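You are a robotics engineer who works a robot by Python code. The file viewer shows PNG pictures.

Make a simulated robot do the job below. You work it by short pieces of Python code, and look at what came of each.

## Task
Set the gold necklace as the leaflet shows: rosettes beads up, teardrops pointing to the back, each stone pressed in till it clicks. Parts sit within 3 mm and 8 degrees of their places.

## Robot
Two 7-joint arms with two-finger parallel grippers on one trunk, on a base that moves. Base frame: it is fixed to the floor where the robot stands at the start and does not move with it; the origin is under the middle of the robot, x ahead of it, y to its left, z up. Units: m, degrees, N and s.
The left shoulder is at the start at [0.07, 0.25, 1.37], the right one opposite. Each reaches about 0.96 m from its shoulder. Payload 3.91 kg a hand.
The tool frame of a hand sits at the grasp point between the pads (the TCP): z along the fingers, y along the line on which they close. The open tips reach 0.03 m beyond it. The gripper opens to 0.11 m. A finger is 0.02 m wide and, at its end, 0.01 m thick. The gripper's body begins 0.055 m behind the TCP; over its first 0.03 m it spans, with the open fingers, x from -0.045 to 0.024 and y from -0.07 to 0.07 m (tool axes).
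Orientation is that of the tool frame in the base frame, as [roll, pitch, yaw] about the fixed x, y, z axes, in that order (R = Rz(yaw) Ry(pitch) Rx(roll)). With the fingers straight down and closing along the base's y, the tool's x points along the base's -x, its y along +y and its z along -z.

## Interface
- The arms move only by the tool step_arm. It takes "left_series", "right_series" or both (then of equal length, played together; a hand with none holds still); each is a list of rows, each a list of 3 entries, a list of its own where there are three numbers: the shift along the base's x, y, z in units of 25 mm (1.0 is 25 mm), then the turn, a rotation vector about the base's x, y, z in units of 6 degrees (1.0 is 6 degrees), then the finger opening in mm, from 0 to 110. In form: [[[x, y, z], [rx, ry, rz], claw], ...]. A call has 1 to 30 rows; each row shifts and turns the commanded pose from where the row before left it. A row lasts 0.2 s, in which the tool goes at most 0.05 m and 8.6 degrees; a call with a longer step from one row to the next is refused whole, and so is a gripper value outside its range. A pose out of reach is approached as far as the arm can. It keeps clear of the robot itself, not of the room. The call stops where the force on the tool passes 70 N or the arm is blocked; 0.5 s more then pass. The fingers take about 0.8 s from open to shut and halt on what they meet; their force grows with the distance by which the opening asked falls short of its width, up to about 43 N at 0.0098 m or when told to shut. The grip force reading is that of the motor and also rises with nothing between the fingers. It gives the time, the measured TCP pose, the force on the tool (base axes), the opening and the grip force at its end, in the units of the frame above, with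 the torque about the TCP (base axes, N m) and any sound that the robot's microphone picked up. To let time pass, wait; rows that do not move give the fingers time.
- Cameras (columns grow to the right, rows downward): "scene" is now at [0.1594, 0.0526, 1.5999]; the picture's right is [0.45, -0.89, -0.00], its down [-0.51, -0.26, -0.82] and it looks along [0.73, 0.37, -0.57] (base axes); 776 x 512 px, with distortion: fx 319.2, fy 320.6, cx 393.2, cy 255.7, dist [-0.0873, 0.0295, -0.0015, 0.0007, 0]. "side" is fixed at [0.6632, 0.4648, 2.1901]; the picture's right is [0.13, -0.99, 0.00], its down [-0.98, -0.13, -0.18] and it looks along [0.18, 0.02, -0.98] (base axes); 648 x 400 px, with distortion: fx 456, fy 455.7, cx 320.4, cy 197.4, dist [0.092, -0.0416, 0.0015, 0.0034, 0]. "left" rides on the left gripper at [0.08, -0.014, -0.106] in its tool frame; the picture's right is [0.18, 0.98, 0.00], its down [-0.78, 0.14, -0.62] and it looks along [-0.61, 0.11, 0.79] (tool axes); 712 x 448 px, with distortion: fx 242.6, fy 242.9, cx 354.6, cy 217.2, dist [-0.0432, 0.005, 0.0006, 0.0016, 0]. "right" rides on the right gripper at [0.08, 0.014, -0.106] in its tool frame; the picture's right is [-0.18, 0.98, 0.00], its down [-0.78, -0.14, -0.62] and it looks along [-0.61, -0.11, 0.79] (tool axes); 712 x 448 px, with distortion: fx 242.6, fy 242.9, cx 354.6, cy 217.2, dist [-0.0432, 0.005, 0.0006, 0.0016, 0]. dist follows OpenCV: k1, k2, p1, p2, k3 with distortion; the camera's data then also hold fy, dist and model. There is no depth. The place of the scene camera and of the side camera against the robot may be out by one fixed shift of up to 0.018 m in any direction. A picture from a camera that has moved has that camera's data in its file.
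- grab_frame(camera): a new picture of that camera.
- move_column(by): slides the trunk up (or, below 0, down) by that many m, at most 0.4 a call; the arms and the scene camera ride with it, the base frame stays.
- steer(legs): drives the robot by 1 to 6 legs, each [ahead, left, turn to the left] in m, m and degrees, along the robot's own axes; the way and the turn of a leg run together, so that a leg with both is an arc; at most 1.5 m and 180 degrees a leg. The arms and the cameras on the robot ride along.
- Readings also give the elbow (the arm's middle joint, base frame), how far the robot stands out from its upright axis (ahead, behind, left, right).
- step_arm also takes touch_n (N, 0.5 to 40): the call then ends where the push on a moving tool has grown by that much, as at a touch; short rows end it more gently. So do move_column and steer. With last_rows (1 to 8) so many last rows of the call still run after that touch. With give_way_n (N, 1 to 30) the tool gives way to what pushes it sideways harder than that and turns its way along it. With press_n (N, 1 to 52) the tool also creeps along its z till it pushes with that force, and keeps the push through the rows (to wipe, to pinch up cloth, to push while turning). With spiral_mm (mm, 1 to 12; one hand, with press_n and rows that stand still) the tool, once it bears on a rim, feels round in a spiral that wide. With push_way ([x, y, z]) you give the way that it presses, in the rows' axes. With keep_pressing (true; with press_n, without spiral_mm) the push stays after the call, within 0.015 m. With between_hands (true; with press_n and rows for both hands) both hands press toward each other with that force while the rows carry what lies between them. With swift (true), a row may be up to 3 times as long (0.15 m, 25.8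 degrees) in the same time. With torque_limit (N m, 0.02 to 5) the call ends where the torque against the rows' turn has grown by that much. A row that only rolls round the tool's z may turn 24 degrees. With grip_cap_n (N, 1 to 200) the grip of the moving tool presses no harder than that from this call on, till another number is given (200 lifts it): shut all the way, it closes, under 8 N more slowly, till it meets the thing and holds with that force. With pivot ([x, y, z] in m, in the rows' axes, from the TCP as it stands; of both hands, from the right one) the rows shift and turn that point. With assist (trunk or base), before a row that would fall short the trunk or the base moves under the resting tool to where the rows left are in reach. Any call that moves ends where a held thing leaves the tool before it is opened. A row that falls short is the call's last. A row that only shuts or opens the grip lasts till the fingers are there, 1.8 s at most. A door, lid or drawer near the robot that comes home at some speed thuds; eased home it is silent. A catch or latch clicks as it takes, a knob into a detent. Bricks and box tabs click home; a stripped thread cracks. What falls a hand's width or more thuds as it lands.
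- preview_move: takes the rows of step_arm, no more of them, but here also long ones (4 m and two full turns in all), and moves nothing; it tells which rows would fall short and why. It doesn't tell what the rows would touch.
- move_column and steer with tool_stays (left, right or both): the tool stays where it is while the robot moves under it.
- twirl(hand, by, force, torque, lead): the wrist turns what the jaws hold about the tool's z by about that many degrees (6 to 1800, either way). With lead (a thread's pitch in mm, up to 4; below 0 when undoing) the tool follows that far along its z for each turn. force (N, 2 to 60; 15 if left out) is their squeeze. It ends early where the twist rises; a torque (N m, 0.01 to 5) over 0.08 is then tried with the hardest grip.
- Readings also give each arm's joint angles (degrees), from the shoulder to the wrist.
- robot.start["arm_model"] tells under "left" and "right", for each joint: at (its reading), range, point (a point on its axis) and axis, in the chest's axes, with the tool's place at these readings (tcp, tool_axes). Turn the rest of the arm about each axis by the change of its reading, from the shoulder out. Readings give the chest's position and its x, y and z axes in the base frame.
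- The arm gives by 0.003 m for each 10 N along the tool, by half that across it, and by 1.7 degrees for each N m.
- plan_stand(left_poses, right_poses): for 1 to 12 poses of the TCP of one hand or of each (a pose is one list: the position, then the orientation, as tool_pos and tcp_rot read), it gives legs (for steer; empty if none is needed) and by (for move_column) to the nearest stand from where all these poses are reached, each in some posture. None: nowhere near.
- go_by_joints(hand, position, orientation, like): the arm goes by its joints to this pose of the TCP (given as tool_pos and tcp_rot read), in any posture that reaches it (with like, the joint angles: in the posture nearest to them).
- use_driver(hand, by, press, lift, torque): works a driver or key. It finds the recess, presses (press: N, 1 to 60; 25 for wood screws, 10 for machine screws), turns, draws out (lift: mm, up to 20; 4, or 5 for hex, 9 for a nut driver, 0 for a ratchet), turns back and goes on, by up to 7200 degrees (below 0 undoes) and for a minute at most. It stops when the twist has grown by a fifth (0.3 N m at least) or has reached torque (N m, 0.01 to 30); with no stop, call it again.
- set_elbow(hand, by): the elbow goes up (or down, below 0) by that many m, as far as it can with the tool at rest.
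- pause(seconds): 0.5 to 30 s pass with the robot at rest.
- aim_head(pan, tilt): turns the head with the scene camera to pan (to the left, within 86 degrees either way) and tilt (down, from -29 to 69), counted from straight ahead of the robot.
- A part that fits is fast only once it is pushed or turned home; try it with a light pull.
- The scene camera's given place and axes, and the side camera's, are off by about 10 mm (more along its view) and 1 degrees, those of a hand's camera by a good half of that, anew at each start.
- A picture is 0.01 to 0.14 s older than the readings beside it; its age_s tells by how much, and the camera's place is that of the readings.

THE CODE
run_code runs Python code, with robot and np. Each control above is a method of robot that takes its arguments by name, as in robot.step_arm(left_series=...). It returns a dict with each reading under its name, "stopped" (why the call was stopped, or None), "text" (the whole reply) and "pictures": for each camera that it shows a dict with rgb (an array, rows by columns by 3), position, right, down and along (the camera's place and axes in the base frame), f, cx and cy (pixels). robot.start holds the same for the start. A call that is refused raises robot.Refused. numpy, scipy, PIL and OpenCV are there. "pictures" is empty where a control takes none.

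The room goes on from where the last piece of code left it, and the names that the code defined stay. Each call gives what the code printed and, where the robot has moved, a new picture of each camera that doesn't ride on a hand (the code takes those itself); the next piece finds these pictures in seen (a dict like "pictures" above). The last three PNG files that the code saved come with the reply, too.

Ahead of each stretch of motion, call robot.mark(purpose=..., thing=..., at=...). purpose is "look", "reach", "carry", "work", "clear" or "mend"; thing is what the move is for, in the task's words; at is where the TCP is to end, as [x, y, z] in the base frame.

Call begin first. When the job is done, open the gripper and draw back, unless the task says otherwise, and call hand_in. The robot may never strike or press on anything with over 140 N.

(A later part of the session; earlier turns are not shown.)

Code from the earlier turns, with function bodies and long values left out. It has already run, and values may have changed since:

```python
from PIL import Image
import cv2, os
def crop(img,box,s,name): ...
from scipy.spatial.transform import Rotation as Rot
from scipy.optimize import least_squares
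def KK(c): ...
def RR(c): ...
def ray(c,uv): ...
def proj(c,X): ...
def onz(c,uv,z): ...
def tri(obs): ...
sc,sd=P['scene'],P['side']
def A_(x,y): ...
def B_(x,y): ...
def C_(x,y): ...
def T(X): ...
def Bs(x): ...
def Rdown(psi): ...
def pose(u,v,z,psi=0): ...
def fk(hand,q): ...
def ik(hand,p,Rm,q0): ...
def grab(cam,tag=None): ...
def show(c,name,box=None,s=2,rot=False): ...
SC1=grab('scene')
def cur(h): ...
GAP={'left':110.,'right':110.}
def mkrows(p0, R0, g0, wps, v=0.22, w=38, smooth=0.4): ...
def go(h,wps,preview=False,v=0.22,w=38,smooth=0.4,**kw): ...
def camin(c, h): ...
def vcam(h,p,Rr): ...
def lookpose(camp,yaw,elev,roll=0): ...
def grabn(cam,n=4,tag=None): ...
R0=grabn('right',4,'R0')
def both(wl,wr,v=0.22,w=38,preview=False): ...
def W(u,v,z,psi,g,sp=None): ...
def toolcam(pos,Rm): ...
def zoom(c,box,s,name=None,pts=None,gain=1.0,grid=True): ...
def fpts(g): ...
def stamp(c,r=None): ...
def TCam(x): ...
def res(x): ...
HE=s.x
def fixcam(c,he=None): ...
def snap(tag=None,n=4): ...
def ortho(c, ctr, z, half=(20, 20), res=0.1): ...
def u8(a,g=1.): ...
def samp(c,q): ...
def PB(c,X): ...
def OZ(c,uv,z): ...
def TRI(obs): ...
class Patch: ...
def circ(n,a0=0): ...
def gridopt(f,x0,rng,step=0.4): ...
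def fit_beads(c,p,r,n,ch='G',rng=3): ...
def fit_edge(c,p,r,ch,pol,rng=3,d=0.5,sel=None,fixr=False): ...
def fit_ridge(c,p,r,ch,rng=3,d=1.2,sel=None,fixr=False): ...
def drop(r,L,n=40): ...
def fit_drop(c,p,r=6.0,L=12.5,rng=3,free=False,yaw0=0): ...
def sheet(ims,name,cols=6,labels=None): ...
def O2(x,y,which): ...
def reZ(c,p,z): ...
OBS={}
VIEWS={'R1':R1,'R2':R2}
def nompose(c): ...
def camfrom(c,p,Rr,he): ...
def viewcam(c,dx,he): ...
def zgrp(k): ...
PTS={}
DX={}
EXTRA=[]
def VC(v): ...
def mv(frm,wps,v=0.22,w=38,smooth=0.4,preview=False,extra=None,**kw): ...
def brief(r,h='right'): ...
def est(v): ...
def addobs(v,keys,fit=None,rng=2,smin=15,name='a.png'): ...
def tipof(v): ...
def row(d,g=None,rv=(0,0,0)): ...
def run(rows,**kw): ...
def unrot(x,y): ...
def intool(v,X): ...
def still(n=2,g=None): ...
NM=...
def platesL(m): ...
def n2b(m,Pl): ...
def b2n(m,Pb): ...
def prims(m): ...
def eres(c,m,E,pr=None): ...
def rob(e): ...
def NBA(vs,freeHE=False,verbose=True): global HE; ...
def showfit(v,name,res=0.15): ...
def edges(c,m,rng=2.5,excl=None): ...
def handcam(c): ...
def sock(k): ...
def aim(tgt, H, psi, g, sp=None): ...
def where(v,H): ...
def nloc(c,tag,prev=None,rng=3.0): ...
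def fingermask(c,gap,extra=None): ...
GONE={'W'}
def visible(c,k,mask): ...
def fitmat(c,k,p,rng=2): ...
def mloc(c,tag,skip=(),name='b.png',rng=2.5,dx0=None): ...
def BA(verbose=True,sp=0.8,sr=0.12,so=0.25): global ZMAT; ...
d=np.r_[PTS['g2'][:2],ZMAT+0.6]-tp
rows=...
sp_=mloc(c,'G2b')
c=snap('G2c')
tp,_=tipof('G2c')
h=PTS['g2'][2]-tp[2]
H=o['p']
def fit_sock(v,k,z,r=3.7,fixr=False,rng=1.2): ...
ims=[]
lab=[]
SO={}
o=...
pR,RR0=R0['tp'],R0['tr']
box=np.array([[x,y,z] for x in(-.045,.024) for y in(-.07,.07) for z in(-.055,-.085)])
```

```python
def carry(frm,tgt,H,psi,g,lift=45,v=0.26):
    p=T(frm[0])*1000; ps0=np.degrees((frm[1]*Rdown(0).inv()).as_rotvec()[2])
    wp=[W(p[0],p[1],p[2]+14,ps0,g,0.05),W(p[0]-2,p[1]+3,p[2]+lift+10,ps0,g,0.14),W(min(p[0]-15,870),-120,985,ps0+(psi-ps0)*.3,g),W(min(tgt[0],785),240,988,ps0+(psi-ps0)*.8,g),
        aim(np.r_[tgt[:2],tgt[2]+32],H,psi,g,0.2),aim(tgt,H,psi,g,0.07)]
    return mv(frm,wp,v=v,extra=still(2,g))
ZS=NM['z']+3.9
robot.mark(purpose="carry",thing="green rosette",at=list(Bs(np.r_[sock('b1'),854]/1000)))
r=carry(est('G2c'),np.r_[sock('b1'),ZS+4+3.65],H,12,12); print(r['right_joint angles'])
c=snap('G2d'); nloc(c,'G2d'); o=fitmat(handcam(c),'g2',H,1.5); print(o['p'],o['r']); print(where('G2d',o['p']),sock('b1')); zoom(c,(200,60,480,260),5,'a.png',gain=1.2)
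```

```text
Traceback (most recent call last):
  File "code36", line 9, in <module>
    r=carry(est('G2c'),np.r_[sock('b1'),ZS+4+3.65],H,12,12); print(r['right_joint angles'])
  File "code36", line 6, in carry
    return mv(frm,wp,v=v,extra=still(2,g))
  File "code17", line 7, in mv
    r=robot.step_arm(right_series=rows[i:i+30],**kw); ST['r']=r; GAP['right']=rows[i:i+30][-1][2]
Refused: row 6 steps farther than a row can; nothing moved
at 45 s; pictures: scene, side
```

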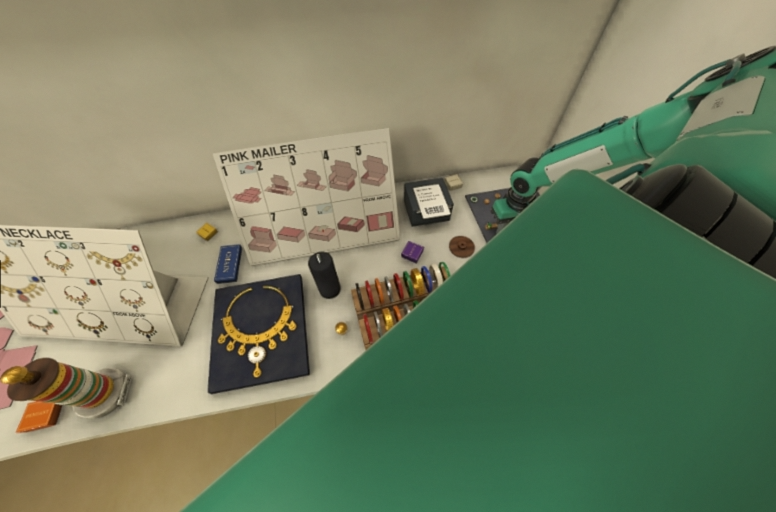

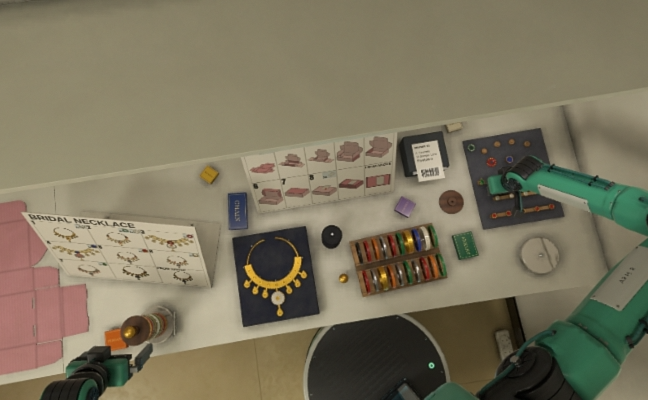

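```python
carry.__defaults__=(45,0.245)
r=carry(est('G2c'),np.r_[sock('b1'),ZS+4+3.65],H,12,12); print(r['right_joint angles'])
c=snap('G2d'); nloc(c,'G2d'); o=fitmat(handcam(c),'g2',H,1.5); print(o['p'],o['r']); print(where('G2d',o['p']),sock('b1')); zoom(c,(200,60,480,260),5,'a.png',gain=1.2)
```

```text
t 51.1 stop None uvz [839.4 463.5 860.9] F [-0.5  0.6  0.1] Tq [0.01 0.01 0.03] gap 0.0203 gf 12.4 elbow [0.8  0.09 1.11]
[48.0, 1.3, -70.8, 62.5, 45.0, -83.4, 75.4]
cam-derived tcp [839.8 464.1 862.3] rot err [ 0.31 -0.37 11.59] | read [839.4 463.5 860.9] [ 0.13 -0.29 11.58]
G2d dx [-0.08 -0.04  0.43  0.02 -0.11  0.02] n 369 mad 0.139 tilt [ 0.23 -0.45 11.61]
[-0.0057  0.186   2.8987] 9.442712630931727
[839.6543 464.0871 834.9284] [839.3284 464.6768]
at 51 s; pictures: scene, side, a.png
```

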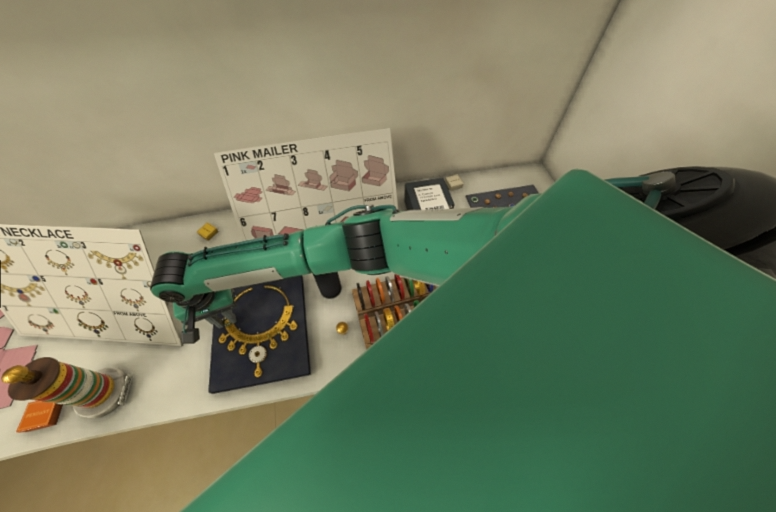

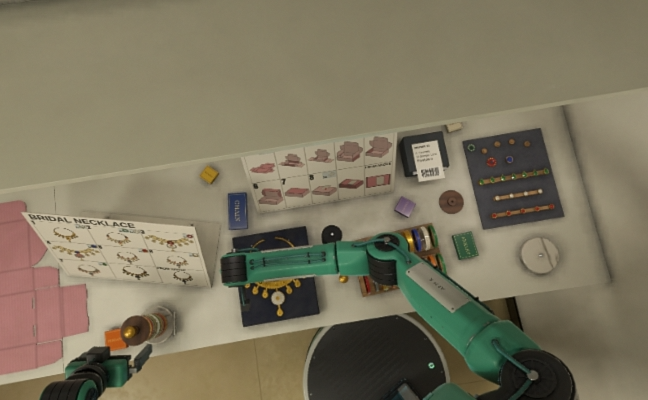

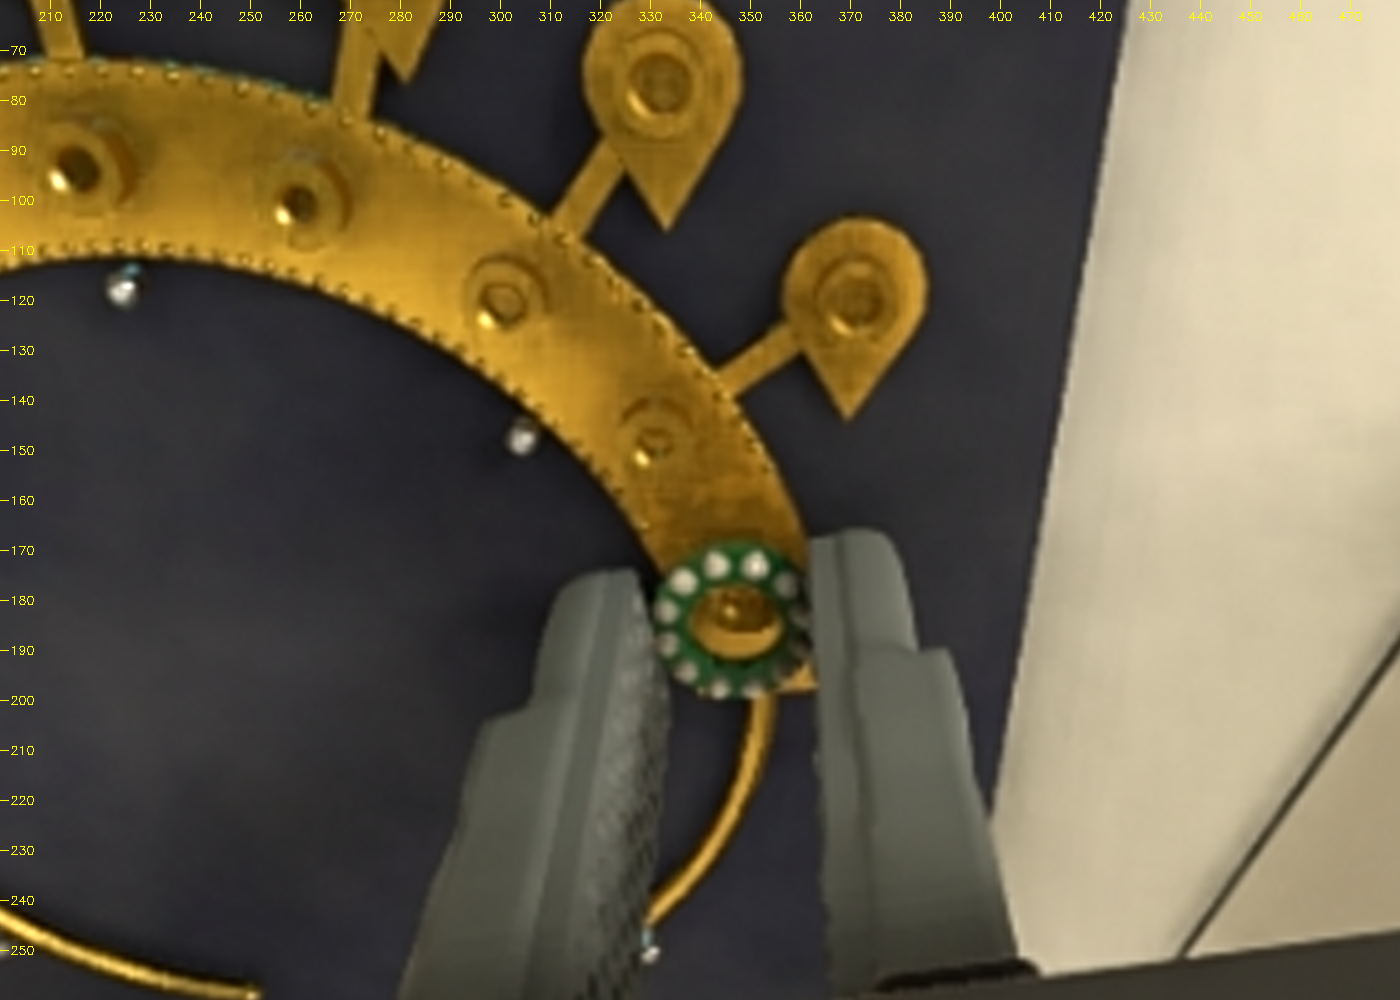

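```python
NV=['R0','N1','N2','N3','G2d']; NBA(NV); ZS=NM['z']+3.9
H=np.array([0.1,0.2,2.9]); w_=where('G2d',H); d=np.r_[sock('b1'),ZS+3.65+1.2]-w_; print(d)
r=run([row(d*[.7,.7,.5]),row(d*[.3,.3,.5])]+still(2))
c=snap('G2e'); nloc(c,'G2e'); print(where('G2e',H),sock('b1'),ZS+3.65)
zoom(c,(320,160,375,210),16,'a.png',PB(VC('G2e'),np.c_[sock('b1')+4.8*circ(24),np.full(24,ZS)]),1.4)
```

```text
R0 [ 0.05 -0.23 -0.32 -0.04 -0.2   0.07] n 455 mad 0.084
N1 [-0.58  0.43  0.05 -0.08 -0.01 -0.05] n 296 mad 0.095
N2 [ 0.14  0.34 -0.05 -0.02 -0.   -0.05] n 267 mad 0.101
N3 [ 0.53 -0.83  0.15 -0.03  0.01  0.01] n 233 mad 0.117
G2d [-0.14  0.29  0.18  0.01 -0.1   0.01] n 369 mad 0.134
{'cu': 862.55, 'cv': 393.84, 'yaw': 0.06, 'z': 822.39, 'Ri': 64.9, 'Ro': 84.77, 'Rp': 103.77, 'a1': 54.03, 'a2': 37.04, 'a3': 20.03, 'Rm': 112.55, 'R4': 154.54, 'rp': 8.29, 'rm': 19.07, 'L': 15.67, 'ae': 85.92}
[-0.3367  0.5387 -3.5443]
t 52.0 stop None uvz [839.3 464.6 857.9] F [-0.4 -0.6  0.1] Tq [-0.02 -0.    0.01] gap 0.0203 gf 12.4 elbow [0.8  0.1  1.11]
cam-derived tcp [839.7 466.9 858.4] rot err [ 0.3  -0.27 11.62] | read [839.3 464.6 857.9] [ 0.13 -0.29 11.58]
G2e dx [ 0.24 -1.08  0.04  0.02 -0.1  -0.01] n 364 mad 0.136 tilt [ 0.23 -0.39 11.59]
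[839.963  465.0079 831.0713] [839.3483 464.9871] 829.9381238404726
at 52 s; pictures: scene, side, a.png
```

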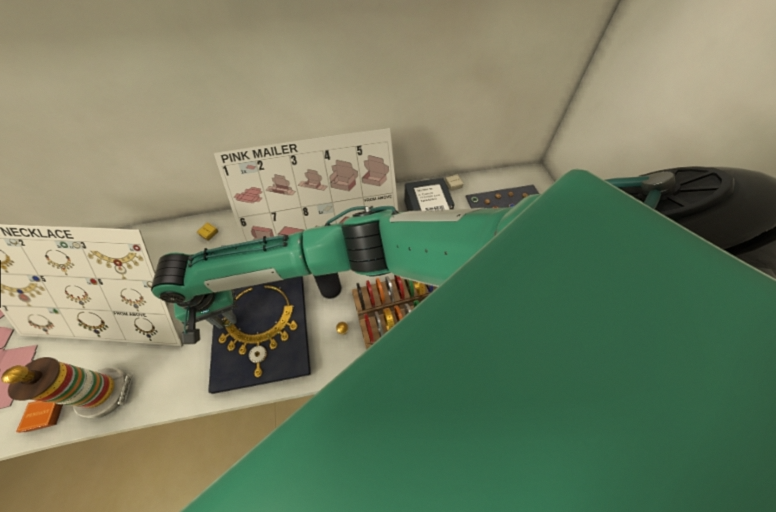

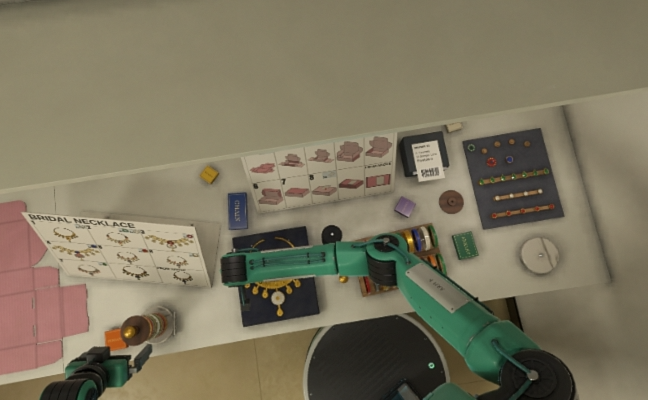

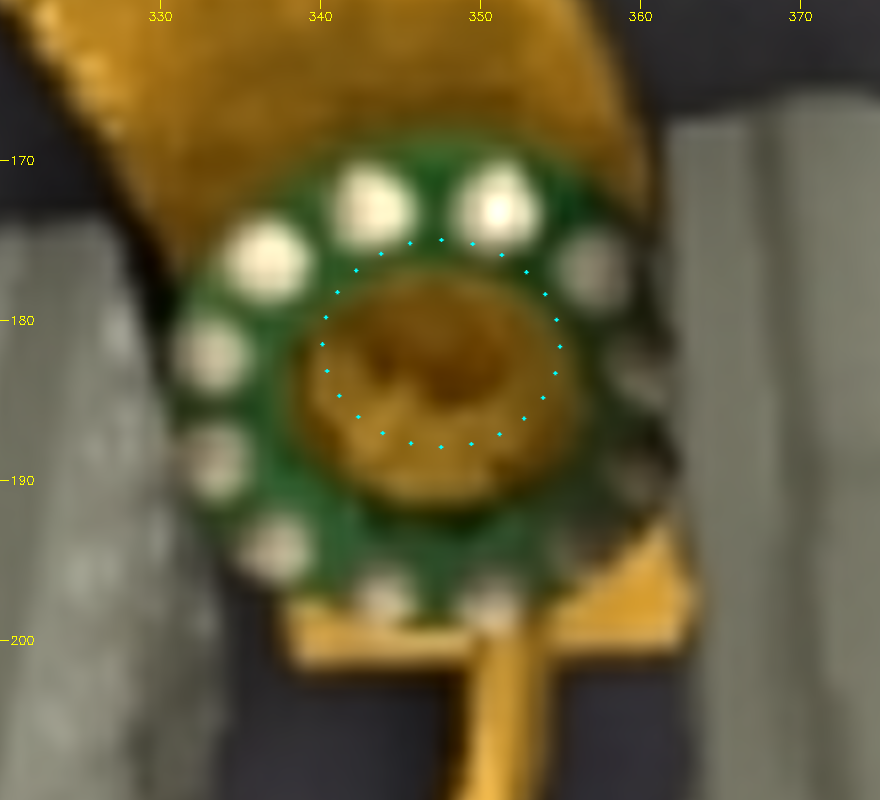

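```python
d=sock('b1')-where('G2e',H)[:2]
r=run([row((d[0],d[1],-0.1))]+[row((0,0,-0.9))]*8,touch_n=3.5)
c=snap('G2f'); nloc(c,'G2f'); print(where('G2f',H),sock('b1'),NM['z']+3.65); zoom(c,(310,150,385,215),12,'a.png',None,1.4)
```

```text
t 54.6 stop stopped in row 9 (right hand): the force on the tool changed by as much as was asked; the commanded pose now lies on the row's line, as far along as the tool got uvz [838.5 462.7 852.2] F [-0.1 -0.7  0.7] Tq [-0.03 -0.01  0.  ] gap 0.0203 gf 12.9 elbow [0.8 0.1 1.1]
   >> stopped in row 9 (right hand): the force on the tool changed by as much as was asked; the commanded pose now lies on the row's line, as far along as the tool got
cam-derived tcp [838.9 465.2 852.1] rot err [ 0.33 -0.28 11.69] | read [838.5 462.7 852.2] [ 0.13 -0.29 11.58]
G2f dx [ 1.19  0.97  0.47 -0.01 -0.12 -0.02] n 360 mad 0.138 tilt [ 0.21 -0.4  11.61]
[840.1583 465.2731 825.5023] [839.3483 464.9871] 826.0381238404726
at 55 s; pictures: scene, side, a.png
```

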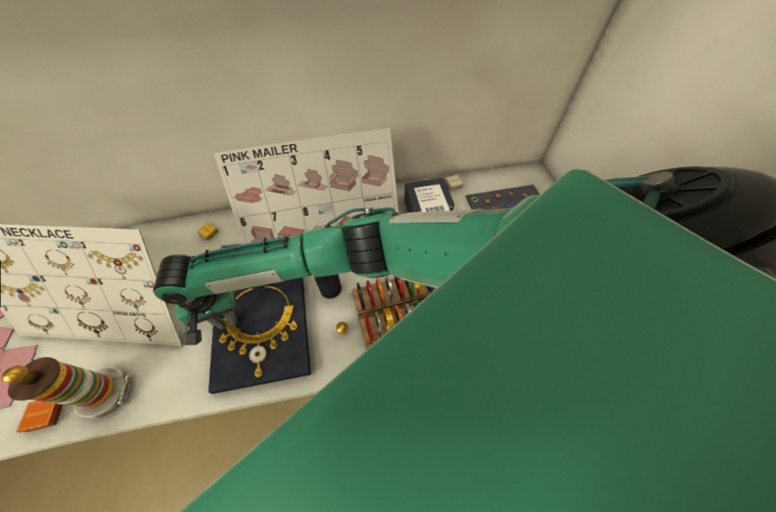

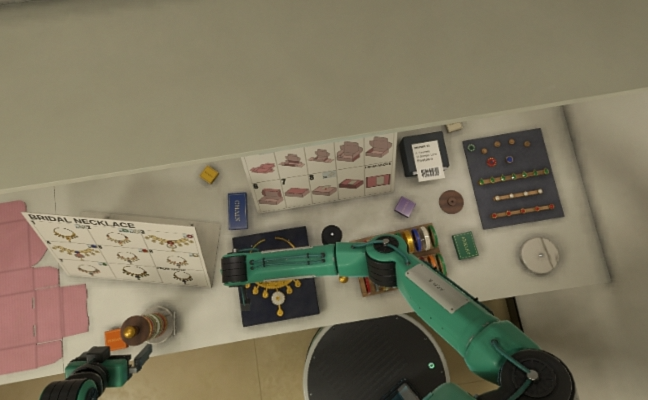

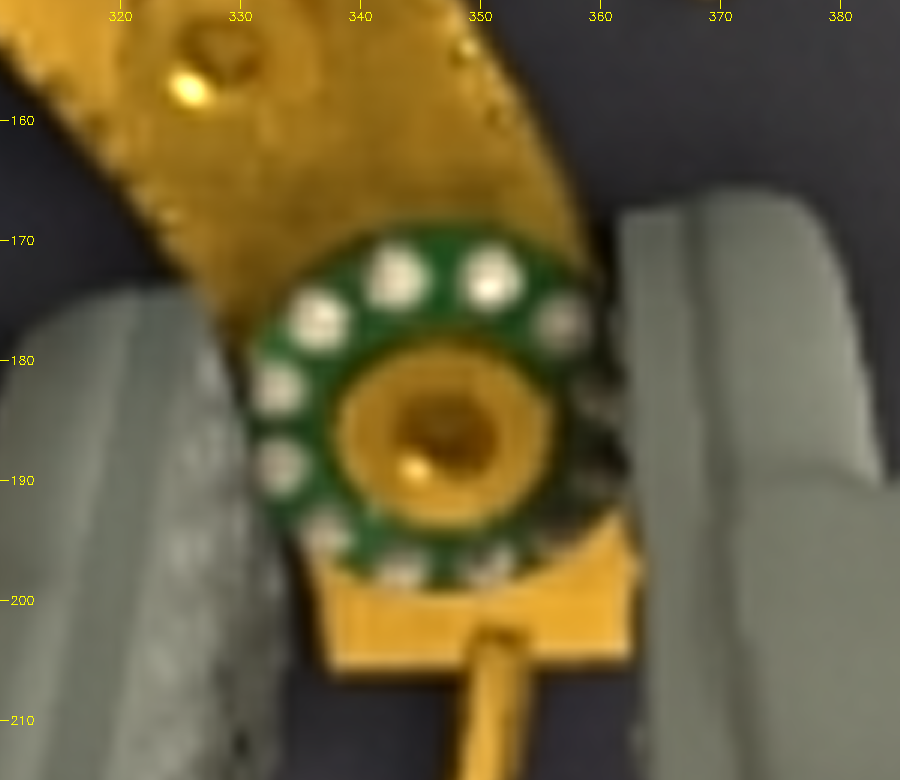

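```python
ims=[];lab=[]
for v in ('G2f','G2d'):
  for k,ro,ri in (('b1',5.5,2.8),('b2',4.3,2.3),('b3',4.8,2.8),('b4',4.3,2.3),('b5',4.8,2.8),('d1',5,3),('d2',5,3),('d3',5,3)):
    p=sock(k); pa=Patch(VC(v),p,ZS,8,'lum',0.05); ims.append(pa.pic(np.vstack([p+ro*circ(16),p+ri*circ(12),[p]]),1.4,380)); lab.append(v+k)
sheet(ims,'a.png',4,lab); showfit('G2f','b.png')
```

```text
at 55 s; pictures: a.png, b.png
```

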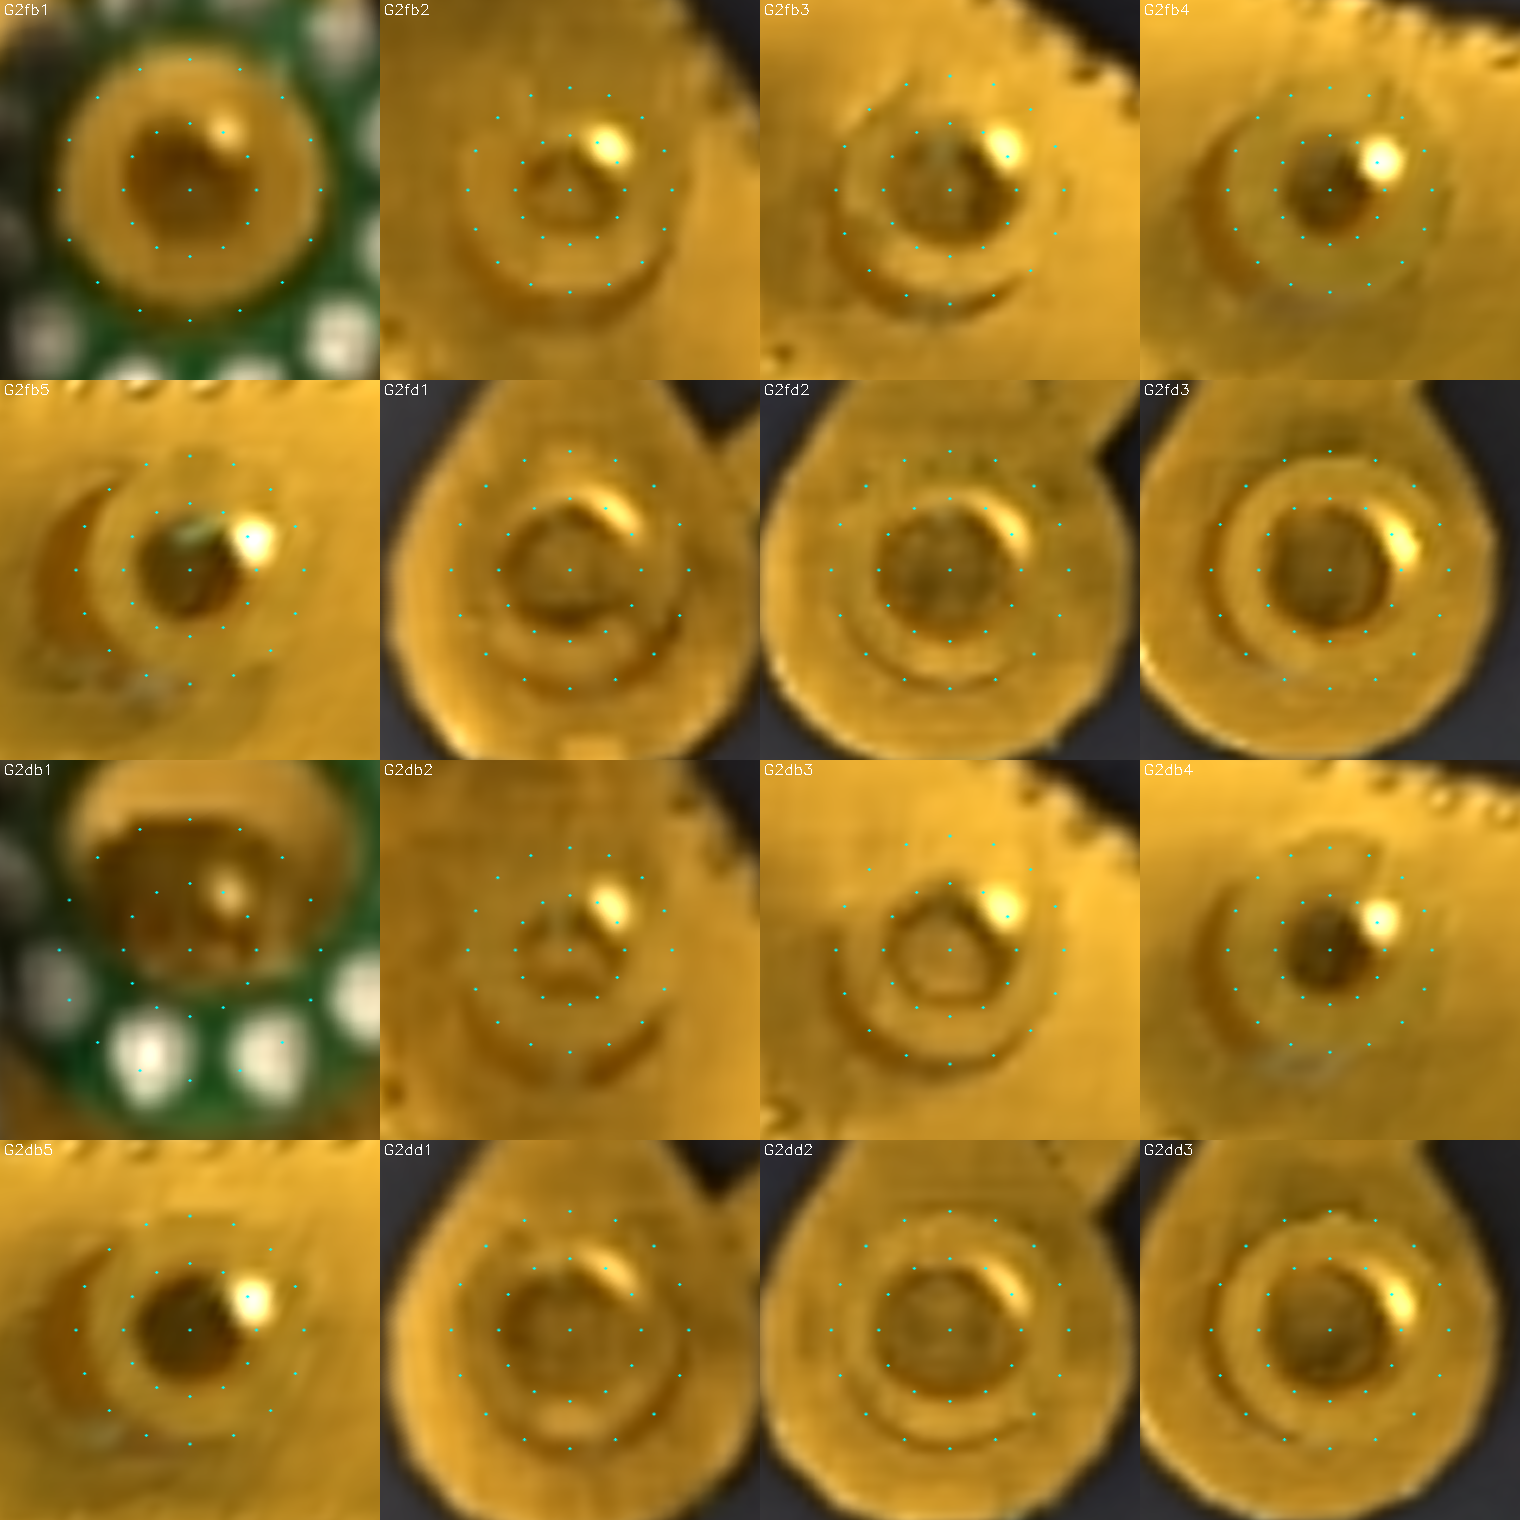

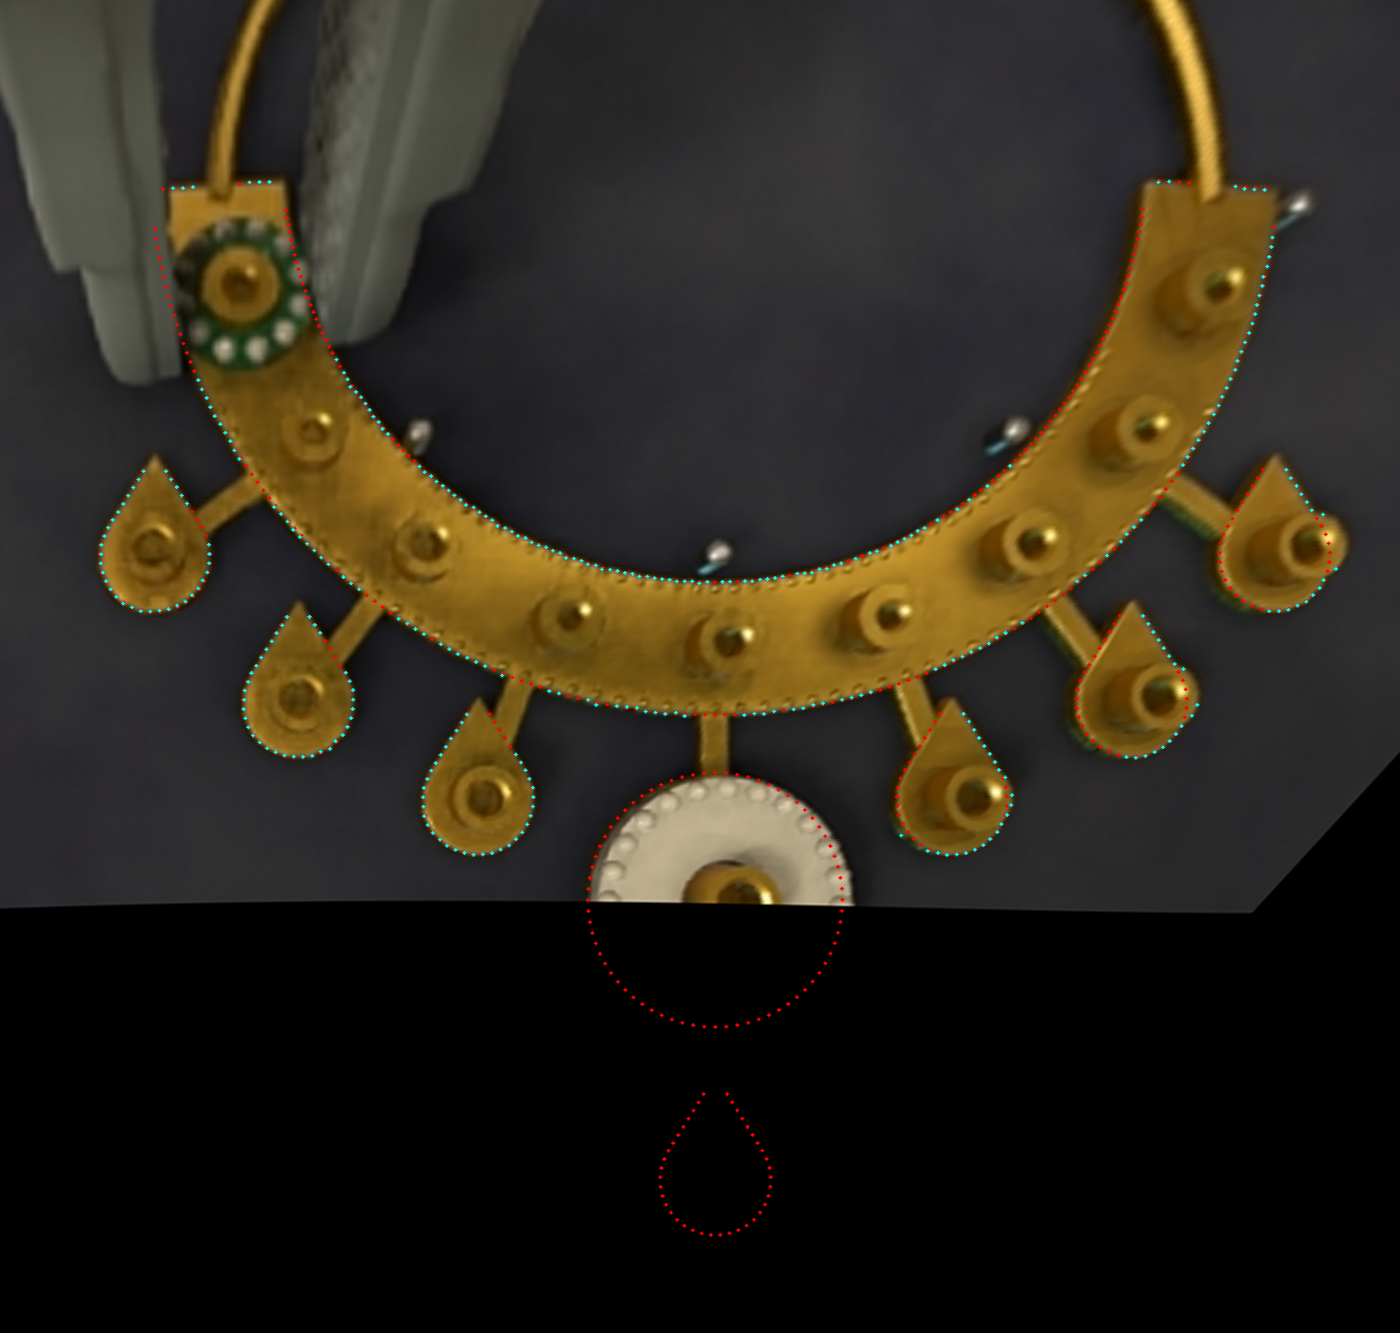

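```python
def u3(x,y): return np.array([100+(1560-x)/3-.5,(870-y)/3-.5])
print('printer bottom right front',OZ(VC('R1'),u3(340,305),805),'back',OZ(VC('R1'),u3(380,140),805))
print('printer top right front',TRI([(VC('R1'),u3(240,210)),(sd,B_(556,265))]))
print('stand1',TRI([(VC('R1'),(410,229.8)),(VC('R3'),(200+1293/4,758/4)),(VC('R2'),(488.5,177.5))]))
a=ortho(VC('R3'),(1100,-250),812,(70,70),0.2); b=ortho(VC('R1'),(1080,-180),812,(110,110),0.3143)
Image.fromarray(u8(np.hstack([a[:699,:699],b[:699,:699]]),1.4)).save('a.png'); print(PTS['g1'])
```

```text
printer bottom right front [[1047.3202 -162.913   805.    ]] back [[1148.8099 -162.9931  805.    ]]
printer top right front (array([1034.97, -169.94,  884.1 ]), array([ 0.3, -0.5,  0.1, -0.2]))
stand1 (array([1088.98, -292.01,  815.02]), array([ 0.1,  0.5, -0.9, -0.9,  0.4, -0.1]))
[1106.0309 -257.5335  811.2506]
at 55 s; pictures: a.png
```

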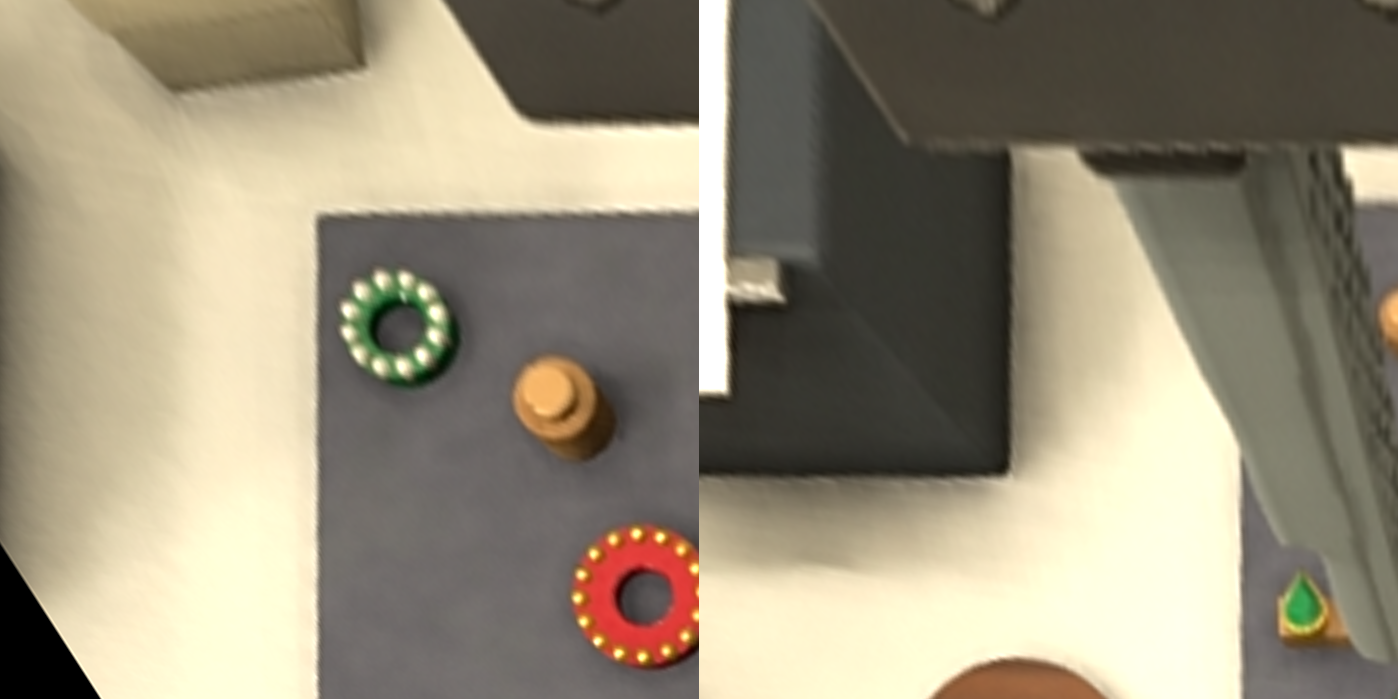

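```python
def back(frm,tgt,psi,g,ztip,v=0.245,up=30):
    p=T(frm[0])*1000; ps0=np.degrees((frm[1]*Rdown(0).inv()).as_rotvec()[2]); g0=GAP['right']
    wp=[W(p[0],p[1],p[2]+14,ps0,g0,0.06),W(p[0],p[1],p[2]+up,ps0,g0,0.14),W(min(p[0],785),245,988,ps0+(psi-ps0)*.3,g),W(min(tgt[0]-20,870),-120,985,ps0+(psi-ps0)*.8,g)]
    if tgt[0]>1000 and tgt[1]>-330: wp.append(W(975,min(tgt[1],-255),945,psi,g))
    wp+=[W(tgt[0],tgt[1],ztip+62,psi,g,0.22),W(tgt[0],tgt[1],ztip+30,psi,g,0.07)]
    return mv(frm,wp,v=v,extra=still(2,g))
robot.mark(purpose="clear",thing="green rosette",at=list(Bs([.839,.465,.885])))
r=run([row((0,0,0),25),row((0,0,0),25)])
robot.mark(purpose="reach",thing="green rosette",at=list(Bs(np.r_[PTS['g1'][:2],838]/1000)))
r=back(est('G2f'),PTS['g1'],15,31,ZMAT+13)
c=snap('G1a'); sp_=mloc(c,'G1a'); print(tipof('G1a')[0],sp_.get('g1')); zoom(c,(100,0,560,280),3.2,'a.png')
```

```text
t 55.5 stop None uvz [838.2 462.3 852.4] F [-0.3  0.9  0.1] Tq [-0.05  0.04  0.01] gap 0.0253 gf 0.0 elbow [0.8  0.09 1.1 ]
t 62.7 stop None uvz [1103.9 -258.9  850.9] F [-0.1  0.2  0.3] Tq [-0.02 -0.03  0.  ] gap 0.0322 gf 0.0 elbow [ 0.8  -0.35  1.24]
cam-derived tcp [1102.7 -256.6  849. ] rot err [ 0.11  0.48 15.27] | read [1103.9 -258.9  850.9] [ 0.16  0.32 15.18]
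G1a dx [ 0.87  0.06 -0.25 -0.   -0.01  0.  ] tilt [ 0.13  0.4  15.23] {'Rr': [-0.1, 0.0], 'B': [0.0, -0.0], 'g1': [0.1, -0.0]}
[1103.9798 -257.6458  819.7144] [1106.0872 -257.5392  811.2506]
at 63 s; pictures: scene, side, b.png, a.png
```

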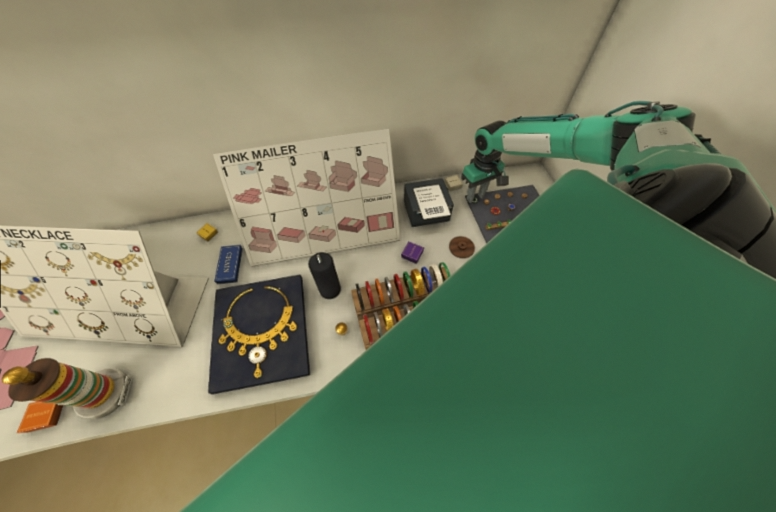

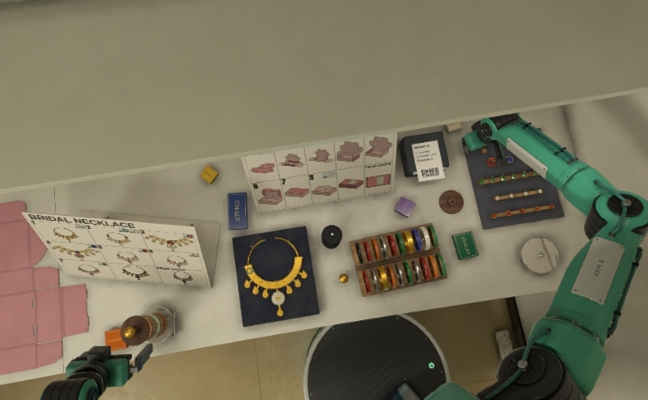

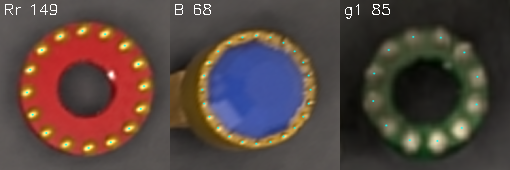

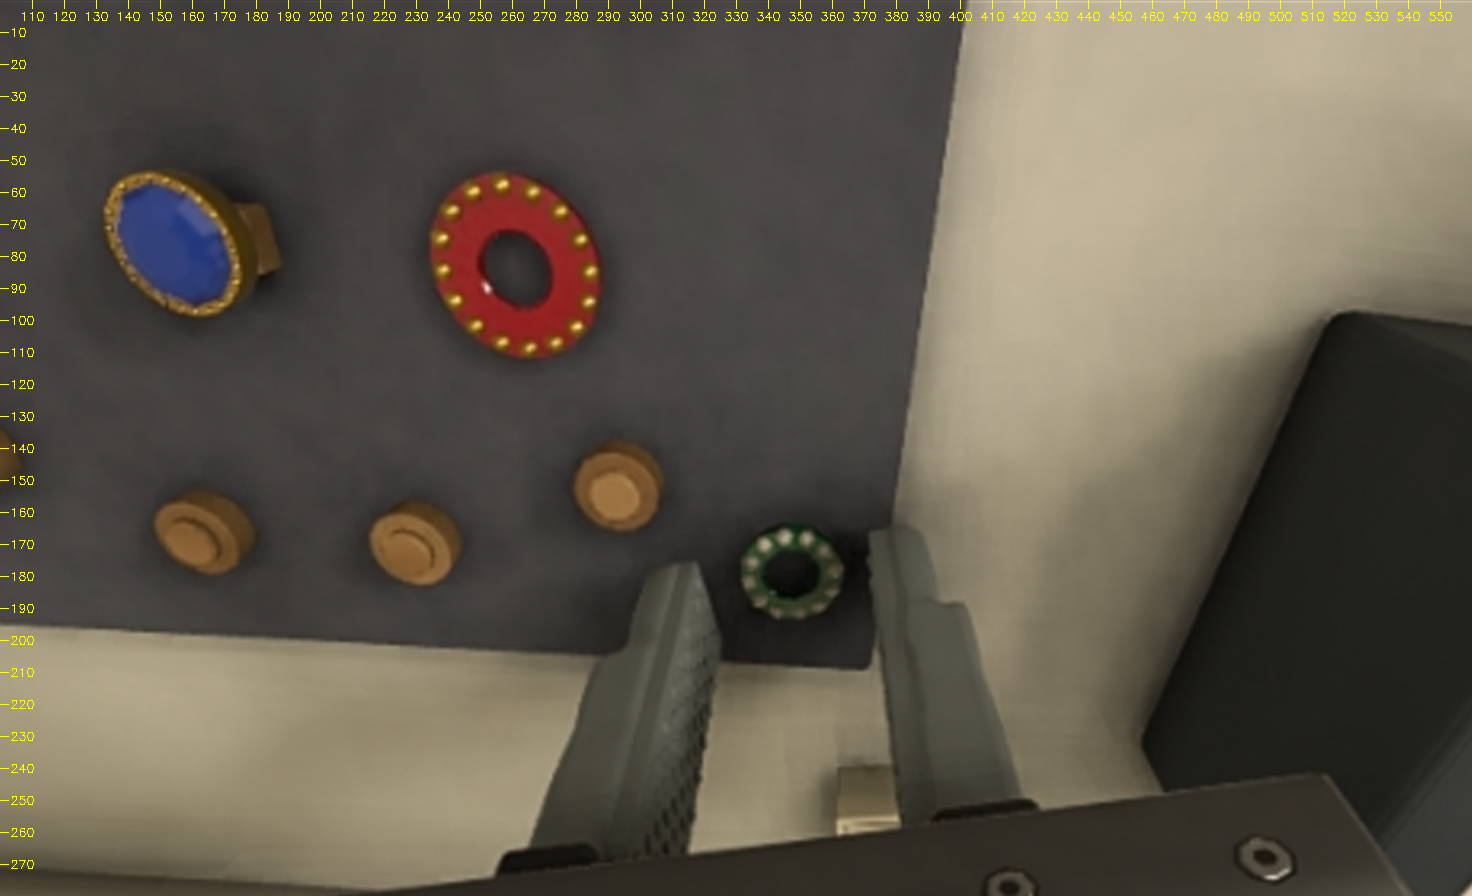

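```python
def sink(tag,tgt,touch=3):
    tp,_=tipof(tag); d=np.array(tgt)-tp; print('sink',d.round(2))
    rows=[row((d[0]*.45,d[1]*.45,d[2]*.22)),row((d[0]*.45,d[1]*.45,d[2]*.3)),row((d[0]*.1,d[1]*.1,d[2]*.26)),row((0,0,d[2]*.15)),row((0,0,d[2]*.07))]+still(1)
    return run(rows,touch_n=touch)
r=sink('G1a',np.r_[PTS['g1'][:2],ZMAT+0.5])
c=snap('G1b'); sp_=mloc(c,'G1b',name=None); print(tipof('G1b')[0],sp_.get('g1'))
```

```text
sink [  2.05   0.11 -11.59]
t 64.3 stop None uvz [1106.8 -258.   839.1] F [ 0.8 -0.2  0.1] Tq [ 0.01 -0.   -0.01] gap 0.0308 gf 0.1 elbow [ 0.81 -0.34  1.23]
cam-derived tcp [1107.7 -257.5  838.7] rot err [-0.    0.24 15.03] | read [1106.8 -258.   839.1] [-0.04  0.3  14.98]
G1b dx [-0.03  0.04 -0.55 -0.01  0.02  0.07] tilt [-0.03  0.29 15.08] {'Rr': [-0.1, 0.1], 'B': [0.0, -0.0], 'g1': [0.1, -0.1]}
[1107.0841 -257.7454  808.3296] [1106.1777 -257.6094  811.2506]
at 64 s; pictures: scene, side
```

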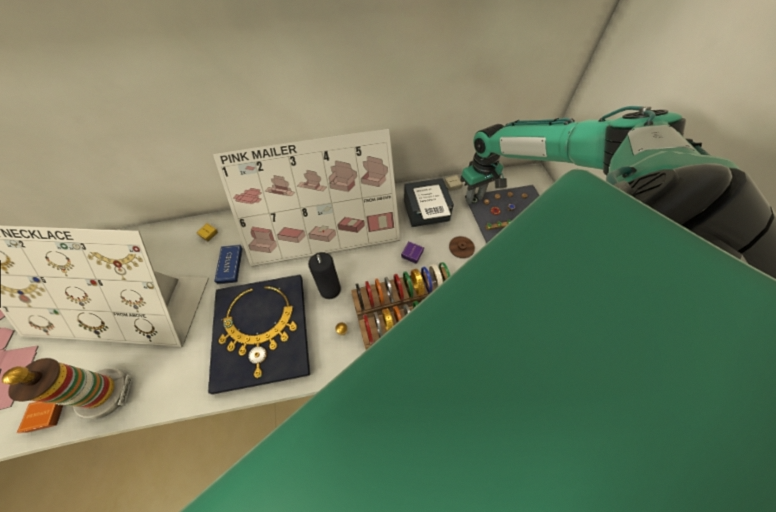

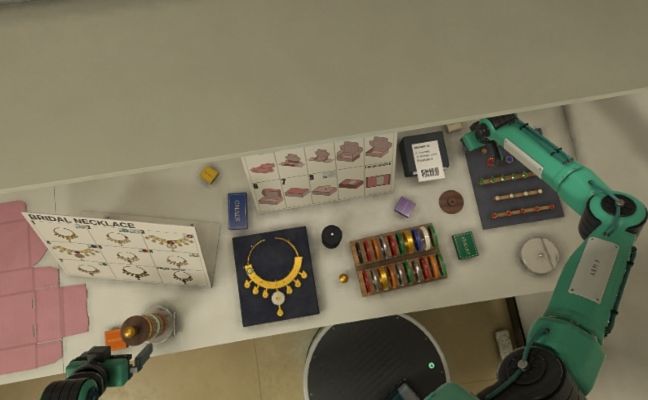

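```python
def carry(frm,tgt,H,psi,g,lift=45,v=0.245):
    p=T(frm[0])*1000; ps0=np.degrees((frm[1]*Rdown(0).inv()).as_rotvec()[2])
    wp=[W(p[0],p[1],p[2]+14,ps0,g,0.05),W(p[0]-2,p[1],p[2]+lift+10,ps0,g,0.14)]
    if p[0]>1000 and p[1]>-330: wp.append(W(975,min(p[1],-255),945,ps0,g))
    wp+=[W(min(p[0]-15,870),-120,985,ps0+(psi-ps0)*.25,g),W(min(tgt[0],785),240,988,ps0+(psi-ps0)*.8,g),aim(np.r_[tgt[:2],tgt[2]+32],H,psi,g,0.2),aim(tgt,H,psi,g,0.07)]
    return mv(frm,wp,v=v,extra=still(2,g))
r=run([row((0,0,0),27),row((0,0,0),12),row((0,0,0),12),row((0,0,0),12)],grip_cap_n=15)
c=snap('G1c'); GONE.add('g1'); mloc(c,'G1c',name=None); tp,_=tipof('G1c'); h=PTS['g1'][2]-tp[2]
o=fitmat(handcam(c),'g1',np.array([0,0,h]),1.5); H=o['p']; print(tp,H,o['r'],o['s'])
assert 0.019<r['right_finger_gap']<0.022
robot.mark(purpose="carry",thing="green rosette",at=list(Bs(np.r_[sock('b9'),853]/1000)))
r=carry(est('G1c'),np.r_[sock('b9'),ZS+4.5+3.65],H,-12,12); print(r['right_joint angles'])
c=snap('G1d'); nloc(c,'G1d'); o=fitmat(handcam(c),'g1',H,1.5); print(o['p'],o['r']); print(where('G1d',o['p']),sock('b9')); zoom(c,(230,60,510,260),5,'a.png',gain=1.2)
```

```text
t 65.9 stop None uvz [1106.6 -257.7  839.6] F [-0.3 -0.6  0.2] Tq [0.02 0.02 0.03] gap 0.0202 gf 12.7 elbow [ 0.81 -0.34  1.23]
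cam-derived tcp [1107.  -256.7  839.4] rot err [-0.16  0.17 15.09] | read [1106.6 -257.7  839.6] [-0.13  0.19 15.08]
G1c dx [ 0.44 -0.3  -0.78  0.03 -0.02 -0.01] tilt [-0.12  0.16 15.08] {'Rr': [-0.0, 0.0], 'B': [0.0, -0.0]}
[1107.1626 -257.5808  808.7066] [ 0.2716 -0.3074  2.544 ] 9.359214492082247 64.1388168334961
t 72.5 stop None uvz [839.1 322.5 863.6] F [-1.   0.5  1.2] Tq [0.01 0.02 0.02] gap 0.0202 gf 13.2 elbow [ 0.82 -0.05  1.08]
[38.2, 20.5, -66.4, 89.3, 42.5, -88.8, 101.2]
cam-derived tcp [838.4 323.  862.5] rot err [  0.23   0.09 -11.8 ] | read [839.1 322.5 863.6] [  0.23   0.28 -11.92]
G1d dx [ 0.12  0.82 -0.93 -0.18 -0.06  0.14] n 321 mad 0.097 tilt [  0.06   0.11 -11.72]
[-0.4647  0.0477  2.544 ] 9.117241101956806
[838.4171 323.7372 834.658 ] [839.5091 322.6443]
at 72 s; pictures: scene, side, a.png
```

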